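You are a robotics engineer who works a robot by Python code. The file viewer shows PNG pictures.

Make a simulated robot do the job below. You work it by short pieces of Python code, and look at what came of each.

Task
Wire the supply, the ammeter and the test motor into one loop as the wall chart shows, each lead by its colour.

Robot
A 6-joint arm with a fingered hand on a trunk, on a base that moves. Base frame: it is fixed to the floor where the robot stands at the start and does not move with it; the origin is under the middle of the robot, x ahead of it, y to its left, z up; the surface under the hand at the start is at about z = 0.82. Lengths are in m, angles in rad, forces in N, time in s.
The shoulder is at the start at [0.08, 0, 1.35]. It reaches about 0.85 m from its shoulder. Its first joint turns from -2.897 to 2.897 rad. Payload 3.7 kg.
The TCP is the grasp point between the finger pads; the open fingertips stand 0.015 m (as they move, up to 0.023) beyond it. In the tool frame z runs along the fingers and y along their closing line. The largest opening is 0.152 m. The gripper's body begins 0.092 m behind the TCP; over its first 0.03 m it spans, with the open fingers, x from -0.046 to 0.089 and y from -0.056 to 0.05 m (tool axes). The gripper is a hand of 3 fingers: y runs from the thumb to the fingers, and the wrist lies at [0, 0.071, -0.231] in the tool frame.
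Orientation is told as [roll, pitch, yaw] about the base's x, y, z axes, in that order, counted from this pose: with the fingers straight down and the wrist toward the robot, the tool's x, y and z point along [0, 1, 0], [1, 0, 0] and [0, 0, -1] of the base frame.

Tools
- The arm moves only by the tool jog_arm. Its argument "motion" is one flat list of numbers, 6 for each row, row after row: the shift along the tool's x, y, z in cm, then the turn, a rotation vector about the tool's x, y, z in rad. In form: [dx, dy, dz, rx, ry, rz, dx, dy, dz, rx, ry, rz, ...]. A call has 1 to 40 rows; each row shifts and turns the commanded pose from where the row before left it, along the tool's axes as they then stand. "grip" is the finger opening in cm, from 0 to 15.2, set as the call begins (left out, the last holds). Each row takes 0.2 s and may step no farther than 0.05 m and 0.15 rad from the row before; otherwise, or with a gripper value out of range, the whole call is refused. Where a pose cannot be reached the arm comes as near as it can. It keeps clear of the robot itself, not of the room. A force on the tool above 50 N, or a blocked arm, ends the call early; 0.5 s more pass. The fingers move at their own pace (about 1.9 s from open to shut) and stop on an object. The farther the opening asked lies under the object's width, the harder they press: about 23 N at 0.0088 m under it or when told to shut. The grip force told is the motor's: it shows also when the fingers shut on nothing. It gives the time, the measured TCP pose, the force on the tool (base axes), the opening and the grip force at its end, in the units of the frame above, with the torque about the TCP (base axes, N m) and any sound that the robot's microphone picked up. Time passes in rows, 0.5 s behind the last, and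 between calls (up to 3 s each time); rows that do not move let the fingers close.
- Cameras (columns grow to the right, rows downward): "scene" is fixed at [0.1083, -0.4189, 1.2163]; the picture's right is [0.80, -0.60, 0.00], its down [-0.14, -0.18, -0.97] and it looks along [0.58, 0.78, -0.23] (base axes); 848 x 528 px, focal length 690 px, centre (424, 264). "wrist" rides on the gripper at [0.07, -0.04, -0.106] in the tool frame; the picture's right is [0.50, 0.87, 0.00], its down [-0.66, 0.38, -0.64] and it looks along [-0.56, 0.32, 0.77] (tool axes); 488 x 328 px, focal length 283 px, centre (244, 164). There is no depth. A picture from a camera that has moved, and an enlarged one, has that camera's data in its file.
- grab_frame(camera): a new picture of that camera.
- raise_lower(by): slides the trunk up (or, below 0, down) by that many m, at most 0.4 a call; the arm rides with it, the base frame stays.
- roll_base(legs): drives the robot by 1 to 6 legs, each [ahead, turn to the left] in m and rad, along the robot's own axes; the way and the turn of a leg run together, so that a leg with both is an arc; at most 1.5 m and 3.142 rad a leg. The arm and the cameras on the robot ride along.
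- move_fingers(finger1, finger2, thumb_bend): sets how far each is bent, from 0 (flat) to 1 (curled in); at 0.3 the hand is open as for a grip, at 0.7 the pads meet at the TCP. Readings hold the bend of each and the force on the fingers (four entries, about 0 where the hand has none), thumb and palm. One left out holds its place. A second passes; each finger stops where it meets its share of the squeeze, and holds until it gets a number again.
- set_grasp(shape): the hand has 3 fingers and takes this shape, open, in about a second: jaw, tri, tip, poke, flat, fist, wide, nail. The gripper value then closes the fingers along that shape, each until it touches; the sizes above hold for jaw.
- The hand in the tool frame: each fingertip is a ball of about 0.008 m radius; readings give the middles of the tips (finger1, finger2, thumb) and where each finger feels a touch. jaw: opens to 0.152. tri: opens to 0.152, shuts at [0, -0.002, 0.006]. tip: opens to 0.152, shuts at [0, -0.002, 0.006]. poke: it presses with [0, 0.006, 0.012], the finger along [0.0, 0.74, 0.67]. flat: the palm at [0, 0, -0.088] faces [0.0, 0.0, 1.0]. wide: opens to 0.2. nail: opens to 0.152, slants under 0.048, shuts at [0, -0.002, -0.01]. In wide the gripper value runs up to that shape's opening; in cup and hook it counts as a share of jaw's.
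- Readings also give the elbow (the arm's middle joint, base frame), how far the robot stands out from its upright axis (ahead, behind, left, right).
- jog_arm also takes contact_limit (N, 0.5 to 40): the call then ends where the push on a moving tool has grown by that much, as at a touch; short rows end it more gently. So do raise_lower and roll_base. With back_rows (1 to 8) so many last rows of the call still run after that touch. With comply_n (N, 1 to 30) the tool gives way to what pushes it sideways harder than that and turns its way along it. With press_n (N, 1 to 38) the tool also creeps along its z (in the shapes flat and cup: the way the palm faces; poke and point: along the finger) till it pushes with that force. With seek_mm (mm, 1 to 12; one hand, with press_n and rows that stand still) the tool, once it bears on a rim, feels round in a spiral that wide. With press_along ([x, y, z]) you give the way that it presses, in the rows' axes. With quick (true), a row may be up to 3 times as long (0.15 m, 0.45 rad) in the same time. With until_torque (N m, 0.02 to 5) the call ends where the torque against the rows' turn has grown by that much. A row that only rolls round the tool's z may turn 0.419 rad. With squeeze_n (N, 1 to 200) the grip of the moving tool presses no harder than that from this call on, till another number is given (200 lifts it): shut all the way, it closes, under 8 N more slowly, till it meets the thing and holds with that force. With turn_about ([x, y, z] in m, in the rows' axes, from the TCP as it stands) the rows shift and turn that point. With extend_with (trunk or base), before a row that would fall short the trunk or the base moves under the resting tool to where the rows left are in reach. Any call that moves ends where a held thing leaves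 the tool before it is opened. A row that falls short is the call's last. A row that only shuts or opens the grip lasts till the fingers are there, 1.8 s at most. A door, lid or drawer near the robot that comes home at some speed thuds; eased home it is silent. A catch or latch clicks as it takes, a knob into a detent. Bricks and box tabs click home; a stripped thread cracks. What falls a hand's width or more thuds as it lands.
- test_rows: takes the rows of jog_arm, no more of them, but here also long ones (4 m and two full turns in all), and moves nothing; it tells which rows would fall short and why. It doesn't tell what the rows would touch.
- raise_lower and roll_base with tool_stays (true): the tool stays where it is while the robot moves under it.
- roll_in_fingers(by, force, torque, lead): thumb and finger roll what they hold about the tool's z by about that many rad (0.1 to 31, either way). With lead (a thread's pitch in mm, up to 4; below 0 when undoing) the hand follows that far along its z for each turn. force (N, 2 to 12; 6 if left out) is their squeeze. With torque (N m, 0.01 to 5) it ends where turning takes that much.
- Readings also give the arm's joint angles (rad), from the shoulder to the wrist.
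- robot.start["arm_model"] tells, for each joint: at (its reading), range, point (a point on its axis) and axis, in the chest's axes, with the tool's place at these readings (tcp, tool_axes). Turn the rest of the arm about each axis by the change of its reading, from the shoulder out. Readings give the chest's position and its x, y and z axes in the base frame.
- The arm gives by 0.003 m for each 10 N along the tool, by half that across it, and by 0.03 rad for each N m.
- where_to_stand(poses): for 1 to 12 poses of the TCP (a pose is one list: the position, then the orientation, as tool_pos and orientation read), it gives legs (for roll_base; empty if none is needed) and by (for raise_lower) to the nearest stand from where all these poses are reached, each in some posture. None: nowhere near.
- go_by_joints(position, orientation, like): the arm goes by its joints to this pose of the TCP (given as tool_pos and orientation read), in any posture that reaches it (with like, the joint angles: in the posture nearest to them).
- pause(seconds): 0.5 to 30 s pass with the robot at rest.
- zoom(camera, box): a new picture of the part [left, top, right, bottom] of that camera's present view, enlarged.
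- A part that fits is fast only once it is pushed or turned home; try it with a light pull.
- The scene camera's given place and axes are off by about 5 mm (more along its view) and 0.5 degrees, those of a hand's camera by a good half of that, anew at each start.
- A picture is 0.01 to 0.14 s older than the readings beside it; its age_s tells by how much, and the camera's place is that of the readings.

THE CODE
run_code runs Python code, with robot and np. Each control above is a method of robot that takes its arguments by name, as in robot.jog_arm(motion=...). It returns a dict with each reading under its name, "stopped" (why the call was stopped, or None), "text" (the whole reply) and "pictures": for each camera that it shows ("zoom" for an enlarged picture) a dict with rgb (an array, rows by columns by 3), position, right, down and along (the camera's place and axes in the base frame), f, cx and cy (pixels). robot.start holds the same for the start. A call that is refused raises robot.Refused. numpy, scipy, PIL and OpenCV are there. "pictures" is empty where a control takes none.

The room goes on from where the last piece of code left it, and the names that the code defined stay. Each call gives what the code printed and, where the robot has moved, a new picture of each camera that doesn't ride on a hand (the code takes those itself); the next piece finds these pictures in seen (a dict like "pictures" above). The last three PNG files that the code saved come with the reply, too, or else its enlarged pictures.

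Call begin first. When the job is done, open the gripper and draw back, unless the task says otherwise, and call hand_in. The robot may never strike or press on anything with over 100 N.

Request:
begin()

```text
The code runs in /workdir/runs/start0.
clock: 0.0
tool_pos: [0.4452, 0.4005, 0.9883]
orientation: [-0.001, -0.001, 0.003]
contact_force: [-0.4, -0.4, -0.2]
wrist_torque: [0.02, -0.03, 0.02]
grip_width: 0.1516
gripper_force: 0.0
shape: jaw
bend: [0.3, 0.3, 0.3]
finger forces: [0.0, 0.0, 0.0, 0.0, 0.0, 0.0]
fingertips: [[0.0726, 0.042, 0.0054], [-0.0722, 0.0422, 0.0062], [0.0008, -0.0841, 0.0062]]
joint angles: [-0.744, 1.23, 0.0, 0.279, 0.501, -2.011, 0.843]
elbow: [0.324, 0.2252, 1.2684]
trunk travel left (down, up): [-0.71, 0.13]
robot x, y, heading: [0.0017, 0.0013, -0.001]
stands out: [0.578, 0.268, 0.497, 0.304]
chest position: [0.0001, -0.0008, 1.3513]
chest axes: [[1.0, 0.0, 0.0], [0.0, 1.0, -0.0001], [0.0, 0.0001, 1.0]]
at 0 s; pictures: scene
```

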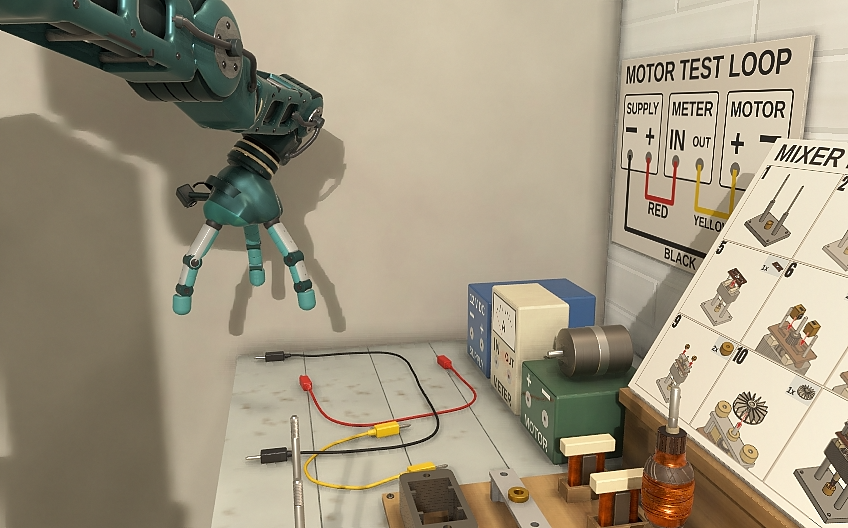

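```python
from PIL import Image
import json
print({k:v for k,v in robot.start.items() if k not in('pictures',)})
def save(p,name,scale=1):
    im=Image.fromarray(p['rgb'].astype('uint8'))
    if scale!=1: im=im.resize((int(im.width*scale),int(im.height*scale)),Image.LANCZOS)
    im.save(name)
r=robot.zoom(camera='scene',box=[590,20,848,290]); save(r['pictures']['zoom'],'a.png')
r=robot.zoom(camera='scene',box=[440,260,660,480]); save(r['pictures']['zoom'],'b.png')
r=robot.grab_frame(camera='wrist'); save(r['pictures']['wrist'],'c.png',2)
print({k:v for k,v in r['pictures']['wrist'].items() if k!='rgb'})
```

```text
{'stopped': None, 'text': 'clock: 0.0\ntool_pos: [0.4452, 0.4005, 0.9883]\norientation: [-0.001, -0.001, 0.003]\ncontact_force: [-0.4, -0.4, -0.2]\nwrist_torque: [0.02, -0.03, 0.02]\ngrip_width: 0.1516\ngripper_force: 0.0\nshape: jaw\nbend: [0.3, 0.3, 0.3]\nfinger forces: [0.0, 0.0, 0.0, 0.0, 0.0, 0.0]\nfingertips: [[0.0726, 0.042, 0.0054], [-0.0722, 0.0422, 0.0062], [0.0008, -0.0841, 0.0062]]\njoint angles: [-0.744, 1.23, 0.0, 0.279, 0.501, -2.011, 0.843]\nelbow: [0.324, 0.2252, 1.2684]\ntrunk travel left (down, up): [-0.71, 0.13]\nrobot x, y, heading: [0.0017, 0.0013, -0.001]\nstands out: [0.578, 0.268, 0.497, 0.304]\nchest position: [0.0001, -0.0008, 1.3513]\nchest axes: [[1.0, 0.0, 0.0], [0.0, 1.0, -0.0001], [0.0, 0.0001, 1.0]]', 'clock': 0.0, 'tool_pos': [0.4452, 0.4005, 0.9883], 'orientation': [-0.001, -0.001, 0.003], 'contact_force': [-0.4, -0.4, -0.2], 'wrist_torque': [0.02, -0.03, 0.02], 'grip_width': 0.1516, 'gripper_force': 0.0, 'shape': 'jaw', 'bend': [0.3, 0.3, 0.3], 'finger forces': [0.0, 0.0, 0.0, 0.0, 0.0, 0.0], 'fingertips': [[0.0726, 0.042, 0.0054], [-0.0722, 0.0422, 0.0062], [0.0008, -0.0841, 0.0062]], 'joint angles': [-0.744, 1.23, 0.0, 0.279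, 0.501, -2.011, 0.843], 'elbow': [0.324, 0.2252, 1.2684], 'trunk travel left (down, up)': [-0.71, 0.13], 'robot x, y, heading': [0.0017, 0.0013, -0.001], 'stands out': [0.578, 0.268, 0.497, 0.304], 'chest position': [0.0001, -0.0008, 1.3513], 'chest axes': [[1.0, 0.0, 0.0], [0.0, 1.0, -0.0001], [0.0, 0.0001, 1.0]], 'arm_model': {'at': [-0.74368, 1.23028, 0.0, 0.27943, 0.50161, -2.0101, 0.84299], 'range': [[-2.86234, 2.86234], [-1.15192, 2.16421], [0.0, 0.0], [0.03491, 2.56563], [-2.86234, 2.86234], [-2.00713, 0.95993], [-3.00197, 3.00197]], 'point': [[0.08, -0.0002, 0.0983], [0.08, -0.0002, 0.0001], [0.151, 0.0651, -0.0341], [0.3253, 0.2255, -0.0809], [0.3853, 0.2807, -0.121], [0.516, 0.4009, -0.1318], [0.471, 0.4009, -0.1855]], 'axis': [[0.0, 0.0001, -1.0], [0.677, -0.736, -0.0001], [0.0, 0.0, 0.0], [0.677, -0.736, -0.0001], [0.7346, 0.6758, -0.061], [0.572, -0.6652, -0.48], [-0.6427, 0.0001, -0.7661]], 'slides': [False, False, False, False, False, False, False], 'tcp': [0.4453, 0.401, -0.3624], 'tool_axes': [[0.0, 1.0, 0.0002], [1.0, 0.0, 0.0001], [0.0001, 0.0002, -1.0]]}}
{'position': array([0.4037, 0.4706, 1.0954]), 'right': array([0.8662, 0.4997, 0.0012]), 'down': array([ 0.3817, -0.6631,  0.6439]), 'along': array([ 0.3225, -0.5572, -0.7651]), 'f': 282.6, 'cx': 244.0, 'cy': 164.0, 'age_s': 0.035}
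at 0 s; pictures: a.png, b.png, c.png
```

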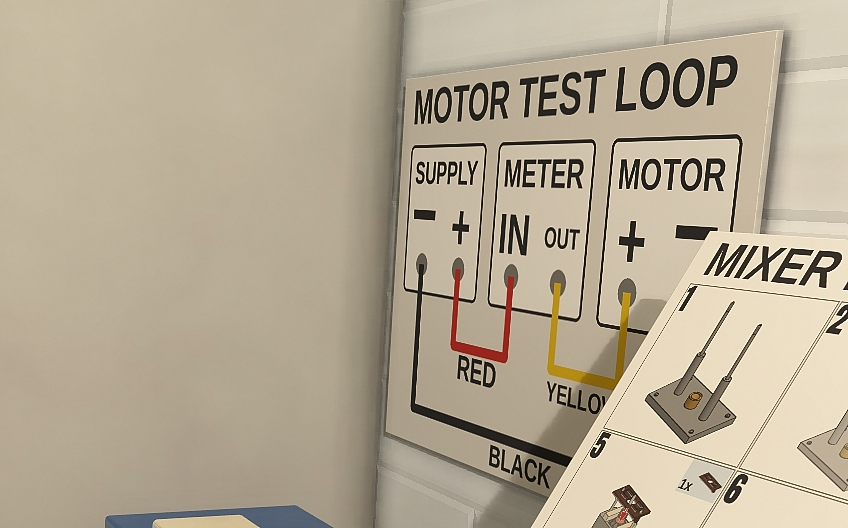

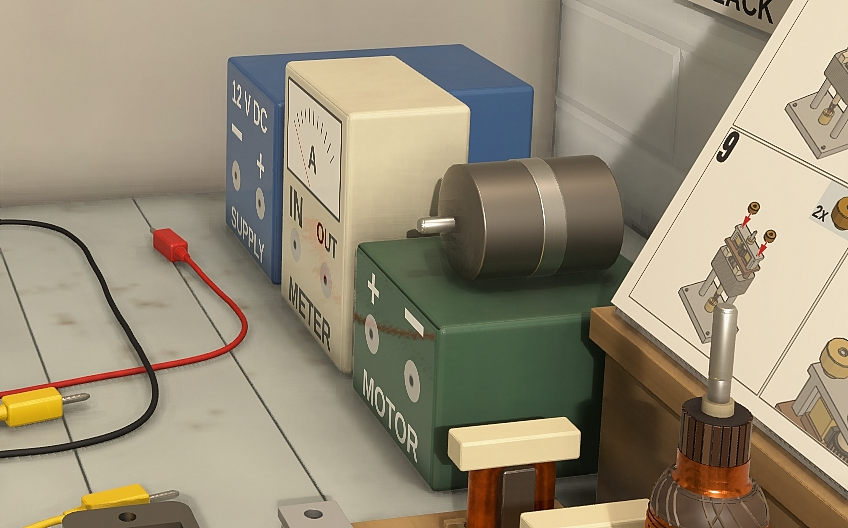

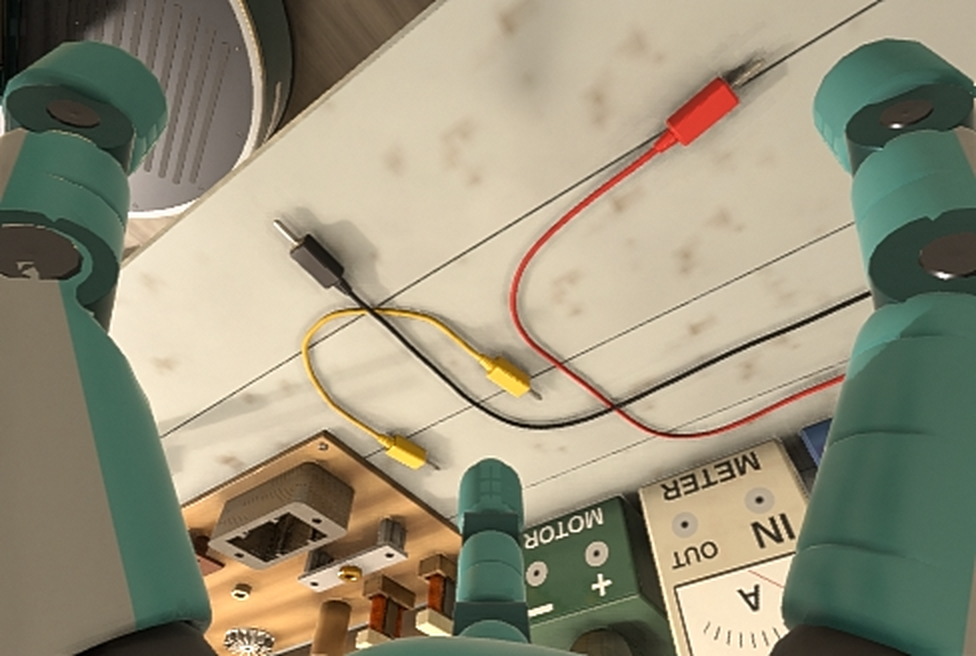

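```python
from scipy.spatial.transform import Rotation as Rot
import cv2
np.set_printoptions(precision=4,suppress=True,linewidth=150)
R0=np.array([[0,1,0],[1,0,0],[0,0,-1.]]).T
def Rof(o): return Rot.from_euler('xyz',o).as_matrix()@R0
def oof(R): return Rot.from_matrix(R@R0.T).as_euler('xyz')
def ray(p,u,v):
    d=np.array(p['along'])+np.array(p['right'])*(u-p['cx'])/p['f']+np.array(p['down'])*(v-p['cy'])/p['f']
    return np.array(p['position']),d/np.linalg.norm(d)
def onz(p,u,v,z):
    o,d=ray(p,u,v); return o+d*(z-o[2])/d[2]
def onx(p,u,v,x):
    o,d=ray(p,u,v); return o+d*(x-o[0])/d[0]
def proj(p,X):
    d=np.array(X)-np.array(p['position']); z=d@np.array(p['along'])
    return np.array([p['cx']+p['f']*(d@np.array(p['right']))/z,p['cy']+p['f']*(d@np.array(p['down']))/z])
def tri(obs):
    A=np.zeros((3,3));b=np.zeros(3)
    for p,u,v in obs:
        o,d=ray(p,u,v);M=np.eye(3)-np.outer(d,d);A+=M;b+=M@o
    X=np.linalg.solve(A,b)
    return X,[np.round(proj(p,X)-[u,v],1).tolist() for p,u,v in obs]
W0=r['pictures']['wrist']; S0=robot.start['pictures']['scene']
print({k:v for k,v in S0.items() if k!='rgb'})
for n,(u,v) in dict(blkA=(275,356),blkB=(275,455),redA=(306,383),redB=(444,362),yelA=(386,429),yelB=(421,468)).items():
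    print(n,onz(S0,u,v,0.826))
print('blkB',tri([(S0,275,455),(W0,317/2,261/2)]))
print('redA',tri([(S0,306,383),(W0,703/2,110/2)]))
print('yelA',tri([(S0,386,429),(W0,509/2,377/2)]))
print('yelB',tri([(S0,421,468),(W0,405/2,452/2)]))
def zs(u,v): return 440+u*220/528*1.0 ,260+v*220/528
r=robot.zoom(camera='scene',box=[440,260,660,480]);Z=r['pictures']['zoom'];print({k:v for k,v in Z.items() if k!='rgb'})
print('IN',tri([(Z,296,244),(W0,759/2,499/2)]))
print('OUT',tri([(Z,327,281),(W0,685/2,524/2)]))
print('M+',tri([(Z,372,334),(W0,597/2,553/2)]))
print('M-',tri([(Z,412,381),(W0,536/2,573/2)]))
r=robot.zoom(camera='scene',box=[220,320,500,510]); save(r['pictures']['zoom'],'a.png')
```

```text
{'position': array([ 0.1083, -0.4189,  1.2163]), 'right': array([ 0.8006, -0.5991,  0.    ]), 'down': array([-0.1353, -0.1807, -0.9742]), 'along': array([ 0.5837,  0.78  , -0.2257]), 'f': 690.3, 'cx': 424.0, 'cy': 264.0, 'age_s': 0.06}
blkA [0.5396 0.5529 0.826 ]
blkB [0.4026 0.2583 0.826 ]
redA [0.5282 0.4251 0.826 ]
redB [0.7384 0.3713 0.826 ]
yelA [0.5401 0.2363 0.826 ]
yelB [0.5188 0.1352 0.826 ]
blkB (array([0.4074, 0.2663, 0.8215]), [[1.1, -0.4], [-0.9, -0.8]])
redA (array([0.5385, 0.4409, 0.8196]), [[1.5, -1.0], [-1.6, -2.0]])
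yelA (array([0.5485, 0.2441, 0.8231]), [[2.2, -2.0], [-1.6, -2.2]])
yelB (array([0.5221, 0.137 , 0.8257]), [[1.4, -1.3], [-0.8, -1.1]])
{'position': array([ 0.1083, -0.4189,  1.2163]), 'right': array([ 0.8006, -0.5991,  0.    ]), 'down': array([-0.1353, -0.1807, -0.9742]), 'along': array([ 0.5837,  0.78  , -0.2257]), 'f': 1656.8, 'cx': 121.6, 'cy': 9.6, 'age_s': 0.06}
IN (array([0.7479, 0.2607, 0.8616]), [[2.4, -5.0], [-1.4, -2.1]])
OUT (array([0.7245, 0.2093, 0.8613]), [[3.1, -6.0], [-1.4, -2.3]])
M+ (array([0.6925, 0.1422, 0.8618]), [[3.4, -6.3], [-1.2, -2.2]])
M- (array([0.6678, 0.0907, 0.8623]), [[3.6, -6.4], [-1.0, -2.0]])
at 0 s; pictures: a.png
```

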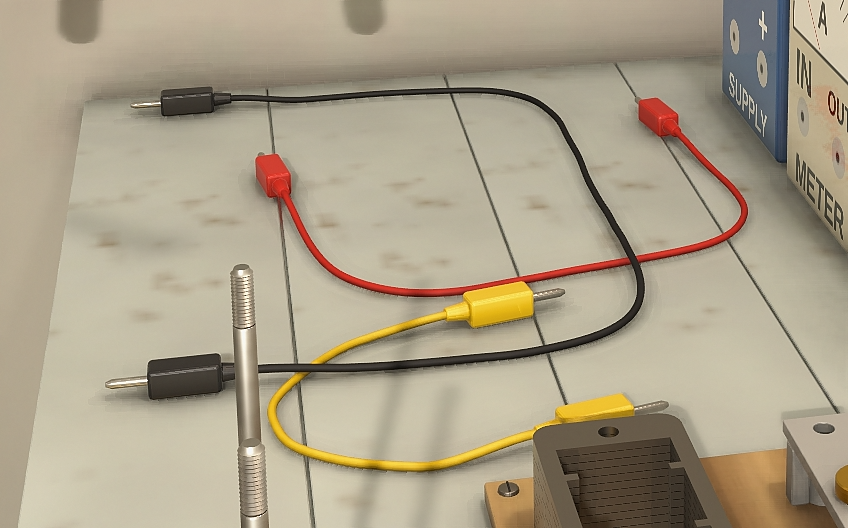

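```python
AM=robot.start['arm_model']
q0=np.array(AM['at']);PT=np.array(AM['point']);AX=np.array(AM['axis']);RG=np.array(AM['range'])
def fk(q,full=False):
    R=np.eye(3);t=np.zeros(3);pts=[]
    for i in range(7):
        pts.append(R@PT[i]+t)
        if np.linalg.norm(AX[i])<0.5: continue
        a=AX[i]/np.linalg.norm(AX[i]);Ri=Rot.from_rotvec(a*(q[i]-q0[i])).as_matrix()
        t=R@(PT[i]-Ri@PT[i])+t;R=R@Ri
    p=R@np.array(AM['tcp'])+t;Rt=R@np.array(AM['tool_axes']).T
    return (p,Rt,np.array(pts)) if full else (p,Rt)
print(fk(q0))
last=None
def show(r,keys=('tool_pos','orientation','contact_force','wrist_torque','grip_width','gripper_force','stopped')):
    global last; last=r
    print({k:r.get(k) for k in keys})
for sh in ['jaw','tri','tip','nail']:
    r=robot.set_grasp(shape=sh)
    print(sh,r['fingertips'],r['grip_width'])
    for g in [4,2.5,1.4]:
        r=robot.jog_arm(motion=[0]*6*3,grip=g)
        print(' ',g,r['grip_width'],r['fingertips'],r['bend'])
    save(robot.grab_frame(camera='wrist')['pictures']['wrist'],f'{sh}.png',2)
print(r['text'])
```

```text
(array([ 0.4453,  0.401 , -0.3624]), array([[ 0.    ,  1.    ,  0.0001],
       [ 1.    ,  0.    ,  0.0002],
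       [ 0.0002,  0.0001, -1.    ]]))
jaw [[0.0726, 0.042, 0.0054], [-0.0722, 0.0422, 0.0062], [0.0008, -0.0841, 0.0062]] 0.1516
  4 0.0393 [[0.0237, 0.0142, 0.0055], [-0.0245, 0.0147, 0.0063], [-0.0006, -0.0274, 0.0064]] [0.6, 0.6, 0.6]
  2.5 0.0242 [[0.0185, 0.0104, 0.0057], [-0.0179, 0.0101, 0.0064], [-0.0004, -0.02, 0.0056]] [0.64, 0.64, 0.64]
  1.4 0.0134 [[0.0129, 0.0066, 0.0061], [-0.0128, 0.0073, 0.0064], [-0.0009, -0.0141, 0.0065]] [0.67, 0.67, 0.67]
tri [[0.0715, 0.0406, 0.0076], [-0.0722, 0.0407, 0.0067], [0.0006, -0.0833, 0.0069]] 0.1422
  4 0.0389 [[0.0238, 0.0146, 0.0059], [-0.0252, 0.0141, 0.0057], [0.0, -0.0282, 0.0061]] [0.6, 0.6, 0.6]
  2.5 0.0235 [[0.0167, 0.0099, 0.0064], [-0.0167, 0.0098, 0.0062], [0.0003, -0.0198, 0.0059]] [0.64, 0.64, 0.64]
  1.4 0.0133 [[0.0122, 0.0068, 0.0055], [-0.0124, 0.0066, 0.0058], [0.0001, -0.0147, 0.0051]] [0.68, 0.68, 0.66]
tip [[0.0723, 0.041, 0.0072], [-0.0715, 0.0414, 0.0074], [-0.0002, -0.0834, 0.0067]] 0.1435
  4 0.04 [[0.0234, 0.0142, 0.0063], [-0.0239, 0.0139, 0.0058], [-0.0003, -0.0272, 0.0056]] [0.6, 0.6, 0.59]
  2.5 0.0257 [[0.018, 0.011, 0.0063], [-0.0189, 0.0107, 0.0061], [-0.0002, -0.0194, 0.0056]] [0.64, 0.64, 0.63]
  1.4 0.0145 [[0.0127, 0.007, 0.0061], [-0.0134, 0.007, 0.0061], [-0.0003, -0.0146, 0.0056]] [0.67, 0.67, 0.66]
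nail [[0.0721, 0.0405, 0.007], [-0.0717, 0.0404, 0.0069], [-0.0003, -0.0816, 0.0063]] 0.1428
  4 0.038 [[0.0241, 0.0147, -0.0097], [-0.0233, 0.0142, -0.0096], [0.0002, -0.0281, -0.0096]] [0.65, 0.65, 0.5]
  2.5 0.0243 [[0.0169, 0.0101, -0.01], [-0.0166, 0.0096, -0.0094], [0.0005, -0.0211, -0.0105]] [0.7, 0.7, 0.55]
  1.4 0.0139 [[0.013, 0.0072, -0.0105], [-0.0126, 0.0065, -0.0098], [0.0001, -0.0158, -0.0099]] [0.72, 0.72, 0.59]
clock: 26.7
tool_pos: [0.4452, 0.4005, 0.9883]
orientation: [-0.001, -0.001, 0.003]
contact_force: [-0.3, 0.6, -0.5]
mean force: [0.27, 0.03, 0.12]
wrist_torque: [-0.03, -0.02, -0.01]
grip_width: 0.0139
gripper_force: 0.0
shape: nail
bend: [0.72, 0.72, 0.59]
finger forces: [0.0, 0.0, 0.1, 0.1, 0.0, 0.0]
fingertips: [[0.013, 0.0072, -0.0105], [-0.0126, 0.0065, -0.0098], [0.0001, -0.0158, -0.0099]]
joint angles: [-0.744, 1.23, 0.0, 0.279, 0.501, -2.011, 0.843]
elbow: [0.324, 0.2252, 1.2684]
joints allow a turn about the tool's z of: [0.0, 0.0]
trunk travel left (down, up): [-0.71, 0.13]
robot x, y, heading: [0.0017, 0.0013, -0.001]
stands out: [0.578, 0.268, 0.497, 0.304]
chest position: [0.0002, -0.0008, 1.3513]
chest axes: [[1.0, 0.0, 0.0], [0.0, 1.0, -0.0002], [0.0, 0.0002, 1.0]]
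at 27 s; pictures: scene, tri.png, tip.png, nail.png
```

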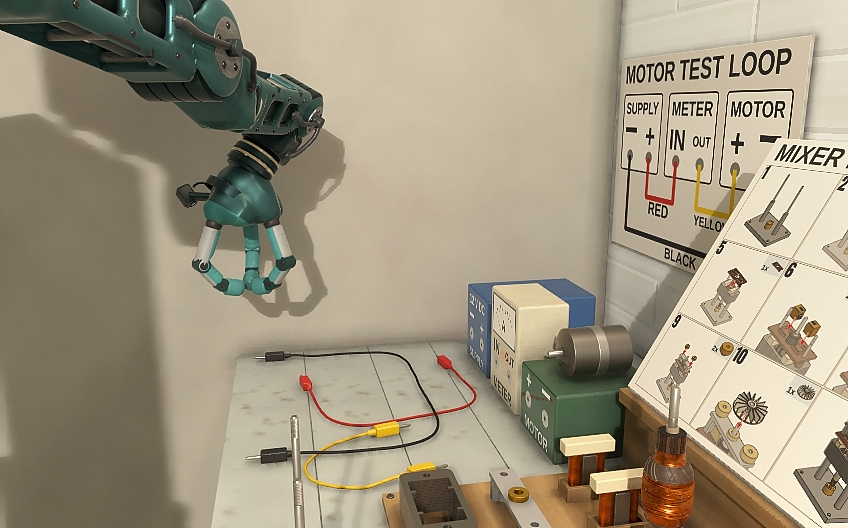

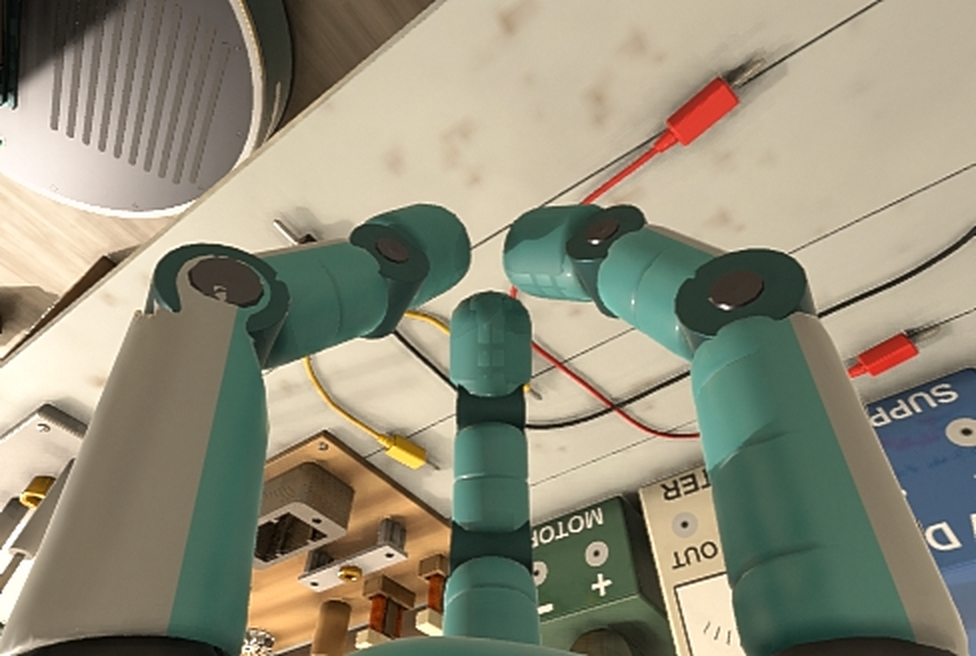

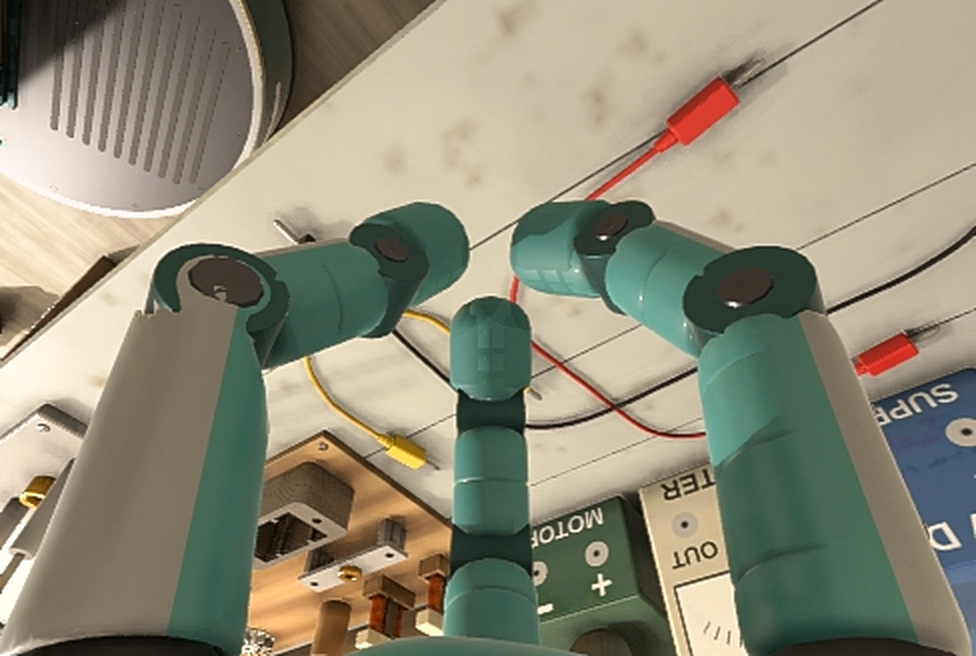

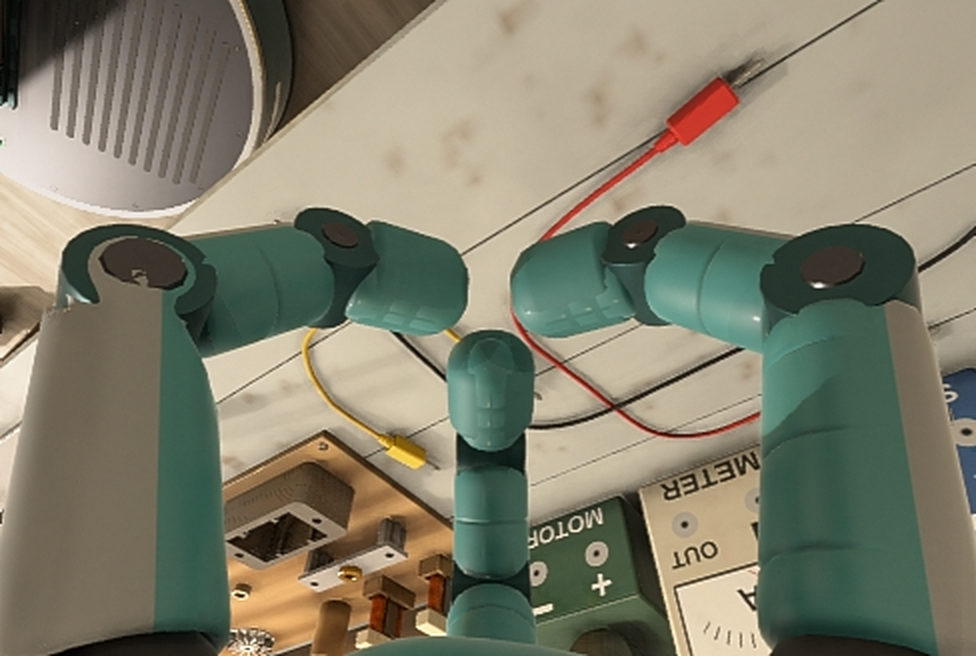

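```python
r=robot.set_grasp(shape='jaw')
r=robot.jog_arm(motion=[0]*6*3,grip=1.4);show(r)
Zh=robot.zoom(camera='scene',box=[140,130,380,330])['pictures']['zoom'];save(Zh,'a.png')
print(r['fingertips'])
R=Rof(r['orientation']);P=np.array(r['tool_pos'])
for t in r['fingertips']: print(proj(Zh,P+R@np.array(t)))
print(proj(Zh,P+R@np.array([0,0,-0.092])),proj(Zh,P+R@np.array([0,-0.05,0])),Zh['f'])
r=robot.move_fingers(finger1=0.67,finger2=0.67,thumb_bend=1.0);print(r['fingertips'],r['bend'])
save(robot.zoom(camera='scene',box=[140,130,380,330])['pictures']['zoom'],'b.png')
r=robot.move_fingers(finger1=0.67,finger2=0.67,thumb_bend=0.0);print(r['fingertips'],r['bend'])
save(robot.zoom(camera='scene',box=[140,130,380,330])['pictures']['zoom'],'c.png')
for b in [0.1,0.2,0.3,0.4,0.5,0.6,0.65,0.7,0.75,0.8,0.85,0.9,1.0]:
    r=robot.move_fingers(finger1=0.5,finger2=0.5,thumb_bend=b);print(b,r['fingertips'][2],r['bend'])
```

```text
{'tool_pos': [0.4452, 0.4005, 0.9883], 'orientation': [-0.001, -0.001, 0.003], 'contact_force': [-0.6, -0.7, 0.2], 'wrist_torque': [0.0, -0.02, -0.02], 'grip_width': 0.0123, 'gripper_force': 0.1, 'stopped': None}
[[0.0123, 0.0065, 0.0059], [-0.0131, 0.0073, 0.0054], [0.0002, -0.0149, 0.0062]]
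[405.6633 416.6832]
[428.5998 426.2401]
[374.1121 429.4083]
[391.5447 225.1669] [302.3454 428.8037] 1822.4
[[0.0129, 0.0071, 0.006], [-0.0118, 0.007, 0.0062], [-0.0001, 0.0279, -0.0352]] [0.67, 0.67, 1.0]
[[0.0129, 0.0071, 0.006], [-0.0118, 0.007, 0.0062], [0.0001, -0.0295, 0.0092]] [0.67, 0.67, 0.61]
0.1 [-0.0003, -0.0974, -0.0002] [0.51, 0.51, 0.34]
0.2 [-0.0004, -0.1003, -0.0011] [0.5, 0.5, 0.25]
0.3 [-0.0001, -0.0894, 0.0047] [0.5, 0.5, 0.31]
0.4 [0.0, -0.0662, 0.0063] [0.5, 0.5, 0.41]
0.5 [-0.0004, -0.0474, 0.0058] [0.5, 0.5, 0.5]
0.6 [0.0, -0.0278, 0.0071] [0.5, 0.5, 0.6]
0.65 [0.0002, -0.018, 0.0067] [0.5, 0.5, 0.65]
0.7 [-0.0005, -0.0083, 0.0062] [0.5, 0.5, 0.7]
0.75 [0.0006, 0.0007, -0.0001] [0.5, 0.5, 0.76]
0.8 [0.0, 0.0124, -0.0115] [0.5, 0.5, 0.85]
0.85 [-0.0003, 0.017, -0.0205] [0.5, 0.5, 0.87]
0.9 [-0.0005, 0.0225, -0.0293] [0.5, 0.5, 0.92]
1.0 [-0.0003, 0.0293, -0.0412] [0.5, 0.5, 1.0]
at 47 s; pictures: scene, a.png, b.png, c.png
```

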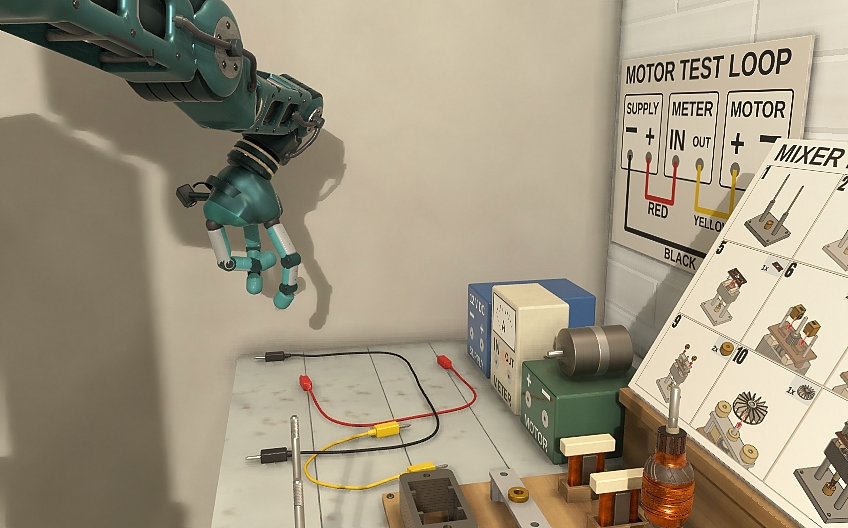

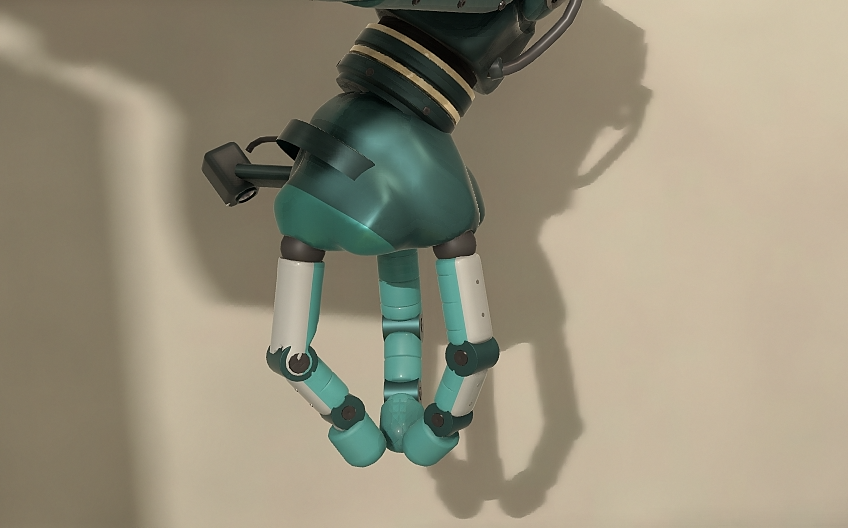

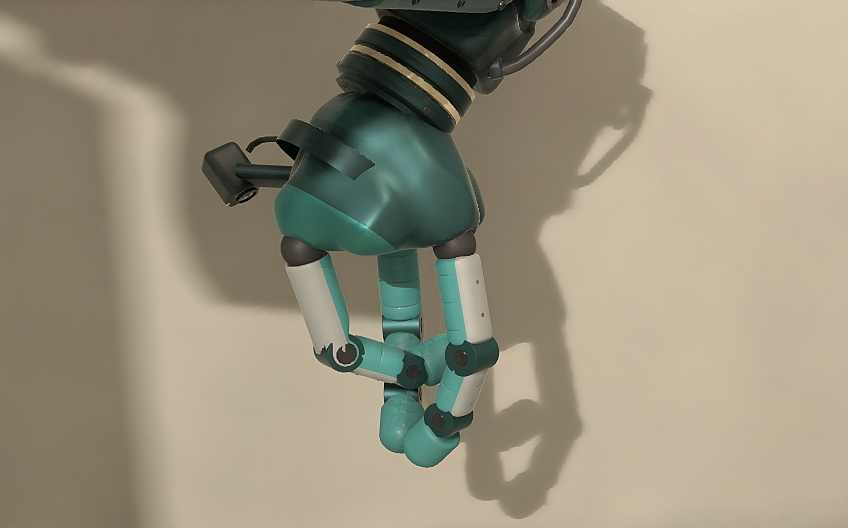

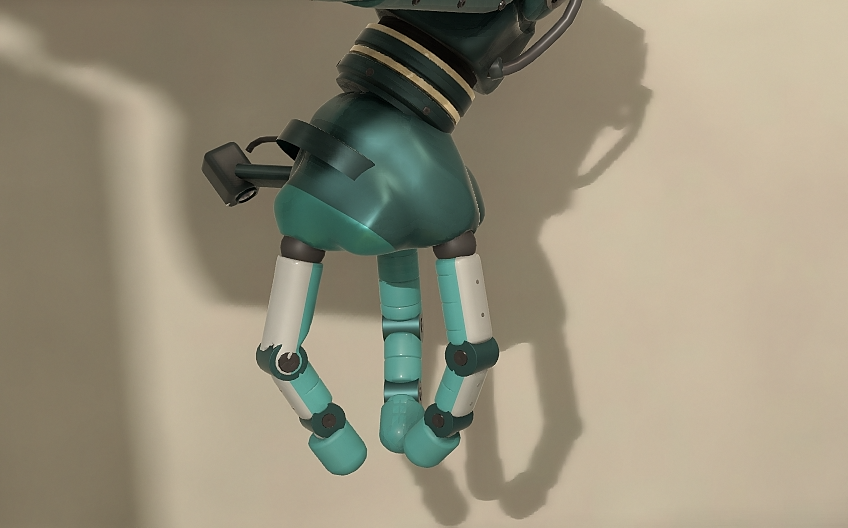

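```python
from scipy.optimize import least_squares
r=robot.set_grasp(shape='jaw');show(r)
IDX=[0,1,3,4,5,6]
def ik(p,R,qi,chest=(0,0,1.3513),head=0.):
    Rb=Rot.from_euler('z',head).as_matrix()
    pl=Rb.T@(np.array(p)-np.array(chest));Rl=Rb.T@R
    def f(x):
        q=np.zeros(7);q[IDX]=x;pp,RR=fk(q)
        return np.r_[(pp-pl)*5,Rot.from_matrix(RR@Rl.T).as_rotvec()]
    x0=np.clip(np.array(qi)[IDX],RG[IDX,0]+1e-4,RG[IDX,1]-1e-4)
    s=least_squares(f,x0,bounds=(RG[IDX,0],RG[IDX,1]),max_nfev=60)
    q=np.zeros(7);q[IDX]=s.x
    return q,np.linalg.norm(s.fun)
rng=np.random.default_rng(0)
def ikall(p,R,chest=(0,0,1.3513),head=0.,n=8):
    out=[]
    for k in range(n):
        qi=rng.uniform(RG[:,0],RG[:,1]);qi[0]=-np.arctan2(p[1]-chest[1],p[0]-chest[0])+head+rng.normal()*0.2;qi[1]=rng.uniform(0,1.4)
        q,e=ik(p,R,qi,chest,head)
        if e<2e-3 and not any(np.abs(q-o).max()<0.05 for o in out): out.append(q)
    return out
def margin(q): return np.min(np.minimum(q-RG[:,0],RG[:,1]-q)[IDX])
import time;t=time.time()
for ch in [(0,0,1.3513),(0,0,1.47)]:
  print(ch)
  for yaw in np.arange(-3,3.2,0.5):
    o=ikall([0.55,0.27,0.83],Rof([0,0,yaw]),ch,n=6)
    print(round(yaw,1),[(np.round(q,2).tolist(),round(margin(q),2)) for q in o])
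print(time.time()-t)
```

```text
{'tool_pos': [0.4452, 0.4005, 0.9883], 'orientation': [-0.001, -0.001, 0.003], 'contact_force': [-0.4, -0.5, 0.4], 'wrist_torque': [-0.01, 0.0, -0.01], 'grip_width': 0.1026, 'gripper_force': 0.0, 'stopped': None}
(0, 0, 1.3513)
-3.0 []
-2.5 [([-0.5, 0.55, 0.0, 1.08, 0.11, -0.94, 2.97], np.float64(0.03))]
-2.0 [([-0.44, 0.61, 0.0, 0.98, 0.49, -1.07, 2.31], np.float64(0.69))]
-1.5 [([-0.4, 0.76, 0.0, 0.69, 0.69, -1.27, 1.75], np.float64(0.66))]
-1.0 []
-0.5 []
0.0 []
0.5 []
1.0 []
1.5 []
2.0 []
2.5 [([-0.65, 0.78, 0.0, 0.65, -0.7, -1.28, -1.7], np.float64(0.62))]
3.0 [([-0.61, 0.62, 0.0, 0.96, -0.52, -1.09, -2.26], np.float64(0.74))]
(0, 0, 1.47)
-3.0 []
-2.5 []
-2.0 []
-1.5 []
-1.0 []
-0.5 []
0.0 []
0.5 []
1.0 []
1.5 []
2.0 []
2.5 []
3.0 []
13.313434839248657
at 48 s; pictures: scene
```

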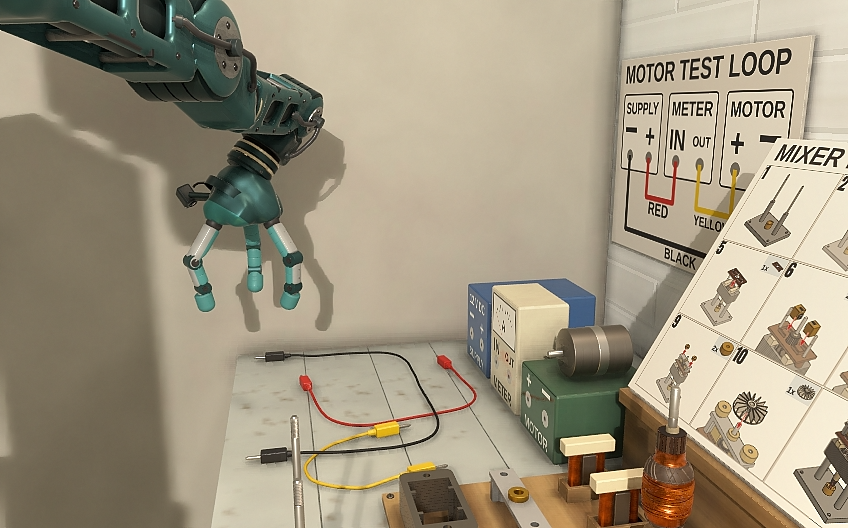

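```python
from scipy.spatial.transform import Slerp
def pose(r=None):
    r=r or last
    return np.array(r['tool_pos']),Rof(r['orientation'])
def mkrows(P,R,P2,R2,step=0.02,astep=0.1):
    P2=np.array(P2,float);rv=Rot.from_matrix(R.T@R2).as_rotvec()
    n=max(1,int(np.ceil(max(np.linalg.norm(P2-P)/step,np.linalg.norm(rv)/astep)-1e-9)))
    rows=[];Rc=R.copy()
    for i in range(n):
        rows.append(np.r_[Rc.T@(P2-P)/n*100,rv/n]);Rc=Rc@Rot.from_rotvec(rv/n).as_matrix()
    return rows
def flat(rows): return [float(x) for x in np.array(rows).ravel()]
def chest(r=None):
    r=r or last
    return np.array(r['chest position']),np.arctan2(r['chest axes'][0][1],r['chest axes'][0][0])
def simpath(wps,q=None,ch=None,hd=None,start=None,verbose=True):
    P,R=start or pose();q=np.array(last['joint angles']) if q is None else q
    if ch is None: ch,hd=chest()
    worst=0;mm=9;mj=0
    for P2,R2 in wps:
        P2=np.array(P2,float);rv=Rot.from_matrix(R.T@R2).as_rotvec()
        n=max(1,int(np.ceil(max(np.linalg.norm(P2-P)/0.04,np.linalg.norm(rv)/0.15))))
        for i in range(1,n+1):
            qn,e=ik(P+(P2-P)*i/n,R@Rot.from_rotvec(rv*i/n).as_matrix(),q,ch,hd);mj=max(mj,np.abs(qn-q).max());q=qn
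            worst=max(worst,e);mm=min(mm,margin(q))
        P,R=P2,R2
        if verbose: print('  q',np.round(q,2),'err',round(worst,4),'margin',round(mm,2),'jump',round(mj,2))
    return worst,mm,q
def go(P2,R2=None,step=0.02,astep=0.1,quiet=False,**kw):
    global last
    P,R=pose()
    if R2 is None: R2=R
    rows=mkrows(P,R,P2,R2,step,astep)
    for i in range(0,len(rows),40):
        r=robot.jog_arm(motion=flat(rows[i:i+40]),**kw);last=r
        if r['stopped']: break
    Pn,Rn=pose()
    if not quiet or r['stopped']: print('go: pos',Pn,'err mm',np.round((Pn-np.array(P2))*1000,1),'ang',round(np.linalg.norm(Rot.from_matrix(Rn@R2.T).as_rotvec()),3),'F',r['contact_force'],'stop',r['stopped'],'q',r['joint angles'])
    return r
def wr(name=None,scale=2):
    p=robot.grab_frame(camera='wrist')['pictures']['wrist'];p['P'],p['R']=pose()
    if name: save(p,name,scale)
    return p
def zm(cam,box,name=None):
    p=robot.zoom(camera=cam,box=[int(round(b)) for b in box])['pictures']['zoom'];p['P'],p['R']=pose()
    if name: save(p,name)
    return p
r=robot.jog_arm(motion=[0]*6,grip=15.2);show(r)
wps=[([0.42,0.30,1.05],Rof([0,0,-0.6])),([0.45,0.28,1.08],Rof([0,0,-1.5])),([0.45,0.28,1.1],Rof([0,0,-2.3]))]
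simpath(wps)
wps=[([0.42,0.30,1.0],Rof([0,0,0.6])),([0.45,0.28,1.0],Rof([0,0,1.5])),([0.45,0.28,1.08],Rof([0,0,2.3]))]
simpath(wps)
```

```text
{'tool_pos': [0.4452, 0.4005, 0.9883], 'orientation': [-0.001, -0.001, 0.003], 'contact_force': [1.0, -0.1, -0.8], 'wrist_torque': [-0.02, 0.01, 0.01], 'grip_width': 0.1502, 'gripper_force': 0.0, 'stopped': None}
  q [-0.58  1.39  0.    0.03  0.68 -1.98  1.3 ] err 0.3943 margin 0.0 jump 0.24
  q [-0.51  1.46  0.    0.03  0.64 -1.63  2.03] err 0.5527 margin 0.0 jump 0.24
  q [-0.61  1.52  0.    0.03  0.16 -1.39  2.9 ] err 0.6705 margin 0.0 jump 0.24
  q [-0.72  1.28  0.    0.03  0.08 -2.01  0.15] err 0.3605 margin 0.0 jump 0.24
  q [-0.74  1.31  0.    0.03 -0.5  -2.01 -0.84] err 0.3605 margin 0.0 jump 0.24
  q [-0.8   1.45  0.    0.03 -0.72 -1.86 -1.6 ] err 0.4431 margin 0.0 jump 0.24
at 49 s; pictures: scene
```

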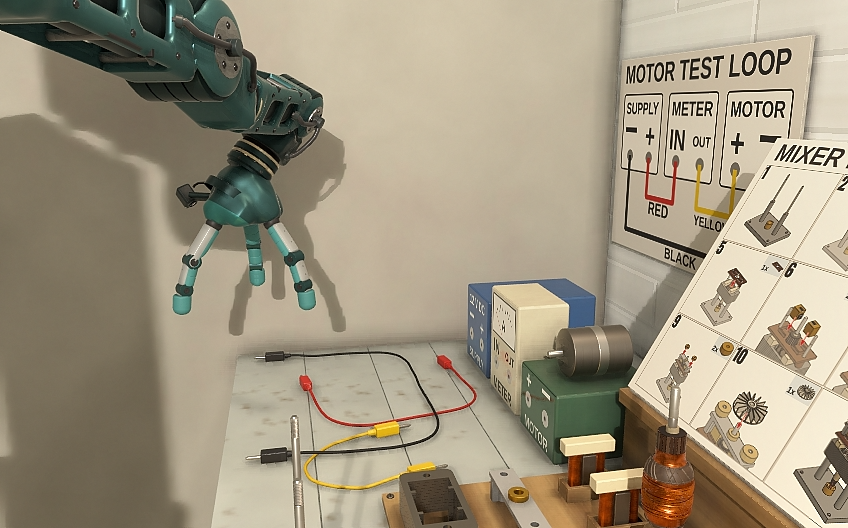

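```python
r=robot.raise_lower(by=0.11);show(r)
V=[W0]
W0['P'],W0['R']=np.array([0.4452,0.4005,0.9883]),Rof([-0.001,-0.001,0.003])
V.append(wr('a.png'))
wps=[([0.43,0.35,1.05],Rof([0,0,0.6])),([0.45,0.33,1.05],Rof([0,0,1.5])),([0.45,0.33,1.08],Rof([0,0,2.3])),([0.45,0.33,1.08],Rof([0,0,3.1]))]
simpath(wps)
print(fk(np.array(last['joint angles']),True)[2])
```

```text
{'tool_pos': [0.4463, 0.4011, 1.0972], 'orientation': [-0.001, -0.003, 0.003], 'contact_force': [0.7, 0.3, 1.0], 'wrist_torque': [0.0, 0.0, 0.03], 'grip_width': 0.1499, 'gripper_force': 0.0, 'stopped': None}
  q [-0.76  1.25  0.    0.03  0.11 -2.    0.17] err 0.0387 margin 0.0 jump 0.22
  q [-0.82  1.24  0.    0.03 -0.44 -1.89 -0.69] err 0.0869 margin 0.0 jump 0.22
  q [-0.87  1.28  0.    0.03 -0.69 -1.65 -1.37] err 0.2631 margin 0.0 jump 0.22
  q [-0.85  1.28  0.    0.03 -0.6  -1.26 -2.09] err 0.4363 margin 0.0 jump 0.22
[[ 0.08   -0.0002  0.0983]
 [ 0.08   -0.0002  0.0001]
 [ 0.151   0.0651 -0.0341]
 [ 0.3252  0.2256 -0.081 ]
 [ 0.3849  0.2805 -0.1218]
 [ 0.5155  0.4007 -0.1341]
 [ 0.4706  0.4008 -0.1879]]
at 51 s; pictures: scene, a.png
```

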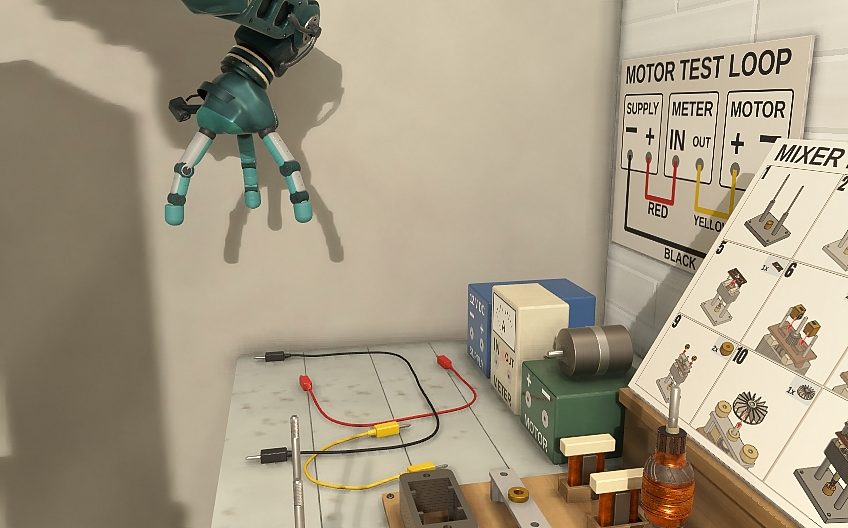

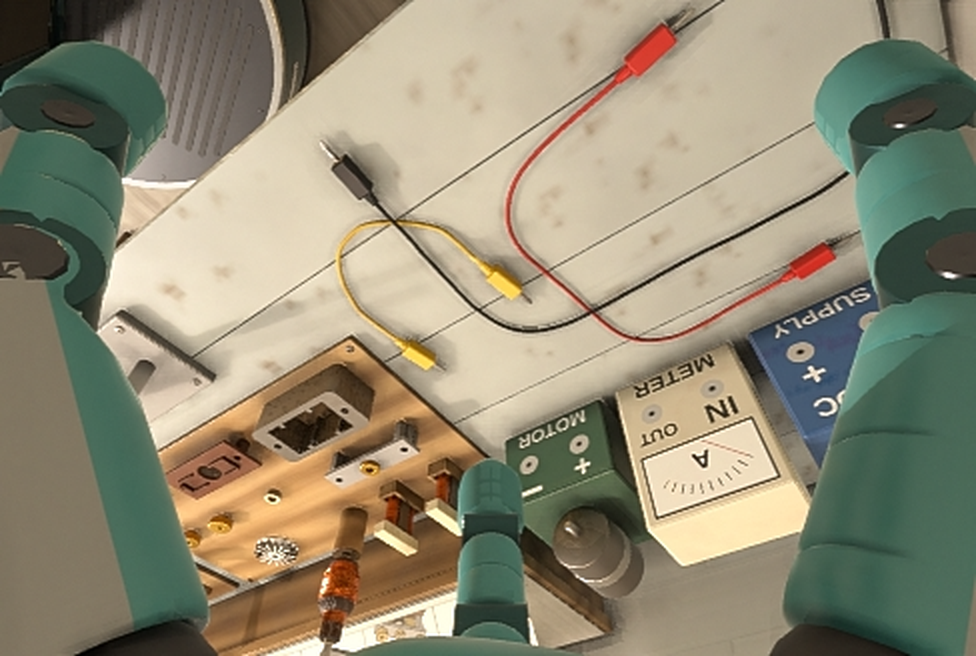

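```python
RG[3,0]=0.26
wps=[([0.45,0.38,1.09],Rof([0,0,0.6])),([0.45,0.37,1.09],Rof([0,0,1.2])),([0.45,0.35,1.09],Rof([0,0,1.8])),([0.45,0.33,1.08],Rof([0,0,2.4])),([0.45,0.33,1.08],Rof([0,0,3.1]))]
simpath(wps)
for yaw in [0.6,1.2,1.8,2.4]:
    print(yaw,[np.round(q,2).tolist() for q in ikall([0.45,0.35,1.06],Rof([0,0,yaw]),*chest())])
P,R=pose();rows=[]
for w in wps[:3]:
    rows+=mkrows(P,R,w[0],w[1],0.04,0.14);P,R=np.array(w[0]),w[1]
print(robot.test_rows(motion=flat(rows))['text'])
```

```text
q [-0.78  1.2   0.    0.26  0.14 -2.01  0.23] err 0.2039 margin 0.0 jump 0.17
  q [-0.82  1.2   0.    0.26 -0.28 -2.01 -0.46] err 0.2242 margin 0.0 jump 0.17
  q [-0.87  1.17  0.    0.35 -0.6  -2.01 -1.06] err 0.2242 margin 0.0 jump 0.17
  q [-0.87  0.69  0.    1.36 -0.77 -1.96 -1.86] err 0.2242 margin 0.0 jump 0.45
  q [-0.84  0.56  0.    1.61 -0.52 -1.67 -2.45] err 0.2242 margin 0.0 jump 0.45
0.6 []
1.2 []
1.8 []
2.4 [[-0.9, 0.72, 0.0, 1.22, -0.74, -1.9, -1.77]]
would fall short: row 2, 4, 6, 7, 8, 9, 10, 11, 12, 13, 14, 15 (row 2: joint 5 at its end (1 is at the shoulder); short by 0.004 m and 0.122 rad; no clear posture reaches the last pose from here; with extend_with the robot looks for a place from which the rows are in reach)
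fingertips at the last pose, as now bent (base frame): [[0.368, 0.375, 1.085], [0.51, 0.407, 1.084], [0.468, 0.268, 1.084]]
at 51 s; pictures: scene
```

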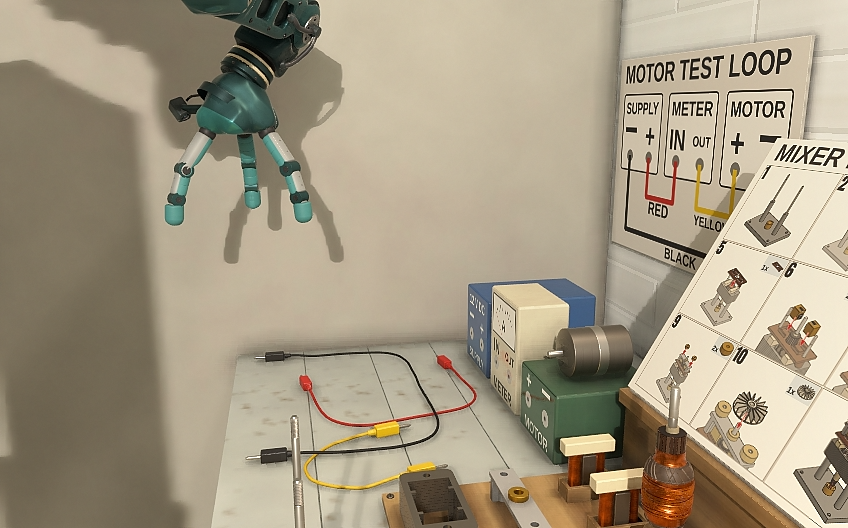

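```python
wps=[([0.45,0.40,1.08],Rof([0,0,-0.7])),([0.45,0.42,1.08],Rof([0,0,-1.4])),([0.42,0.44,1.08],Rof([0,0,-2.05]))]
w,m,q=simpath(wps)
if w<0.02:
  for wp,n in zip(wps,'abc'):
    go(*wp,step=0.03,astep=0.12);V.append(wr(n+'.png'))
```

```text
q [-0.7   0.9   0.    0.93  0.73 -1.88  1.61] err 0.0118 margin 0.0 jump 0.18
  q [-0.74  0.77  0.    1.2   0.57 -1.55  2.26] err 0.0118 margin 0.0 jump 0.18
  q [-0.89  0.67  0.    1.4   0.13 -1.39  2.96] err 0.0118 margin 0.0 jump 0.18
go: pos [0.4483 0.403  1.0949] err mm [-1.7  3.  14.9] ang 0.584 F [-0.3, -0.7, -0.2] stop None q [-0.735, 1.18, 0.0, 0.386, 0.562, -2.011, 0.979]
go: pos [0.4494 0.4191 1.0791] err mm [-0.6 -0.9 -0.9] ang 0.005 F [-0.3, 0.0, -0.2] stop None q [-0.742, 0.768, 0.0, 1.213, 0.572, -1.555, 2.257]
go: pos [0.4195 0.4415 1.0809] err mm [-0.5  1.5  0.9] ang 0.008 F [-0.2, -0.7, 0.3] stop None q [-0.887, 0.675, 0.0, 1.405, 0.138, -1.391, 2.965]
at 56 s; pictures: scene, a.png, b.png, c.png
```

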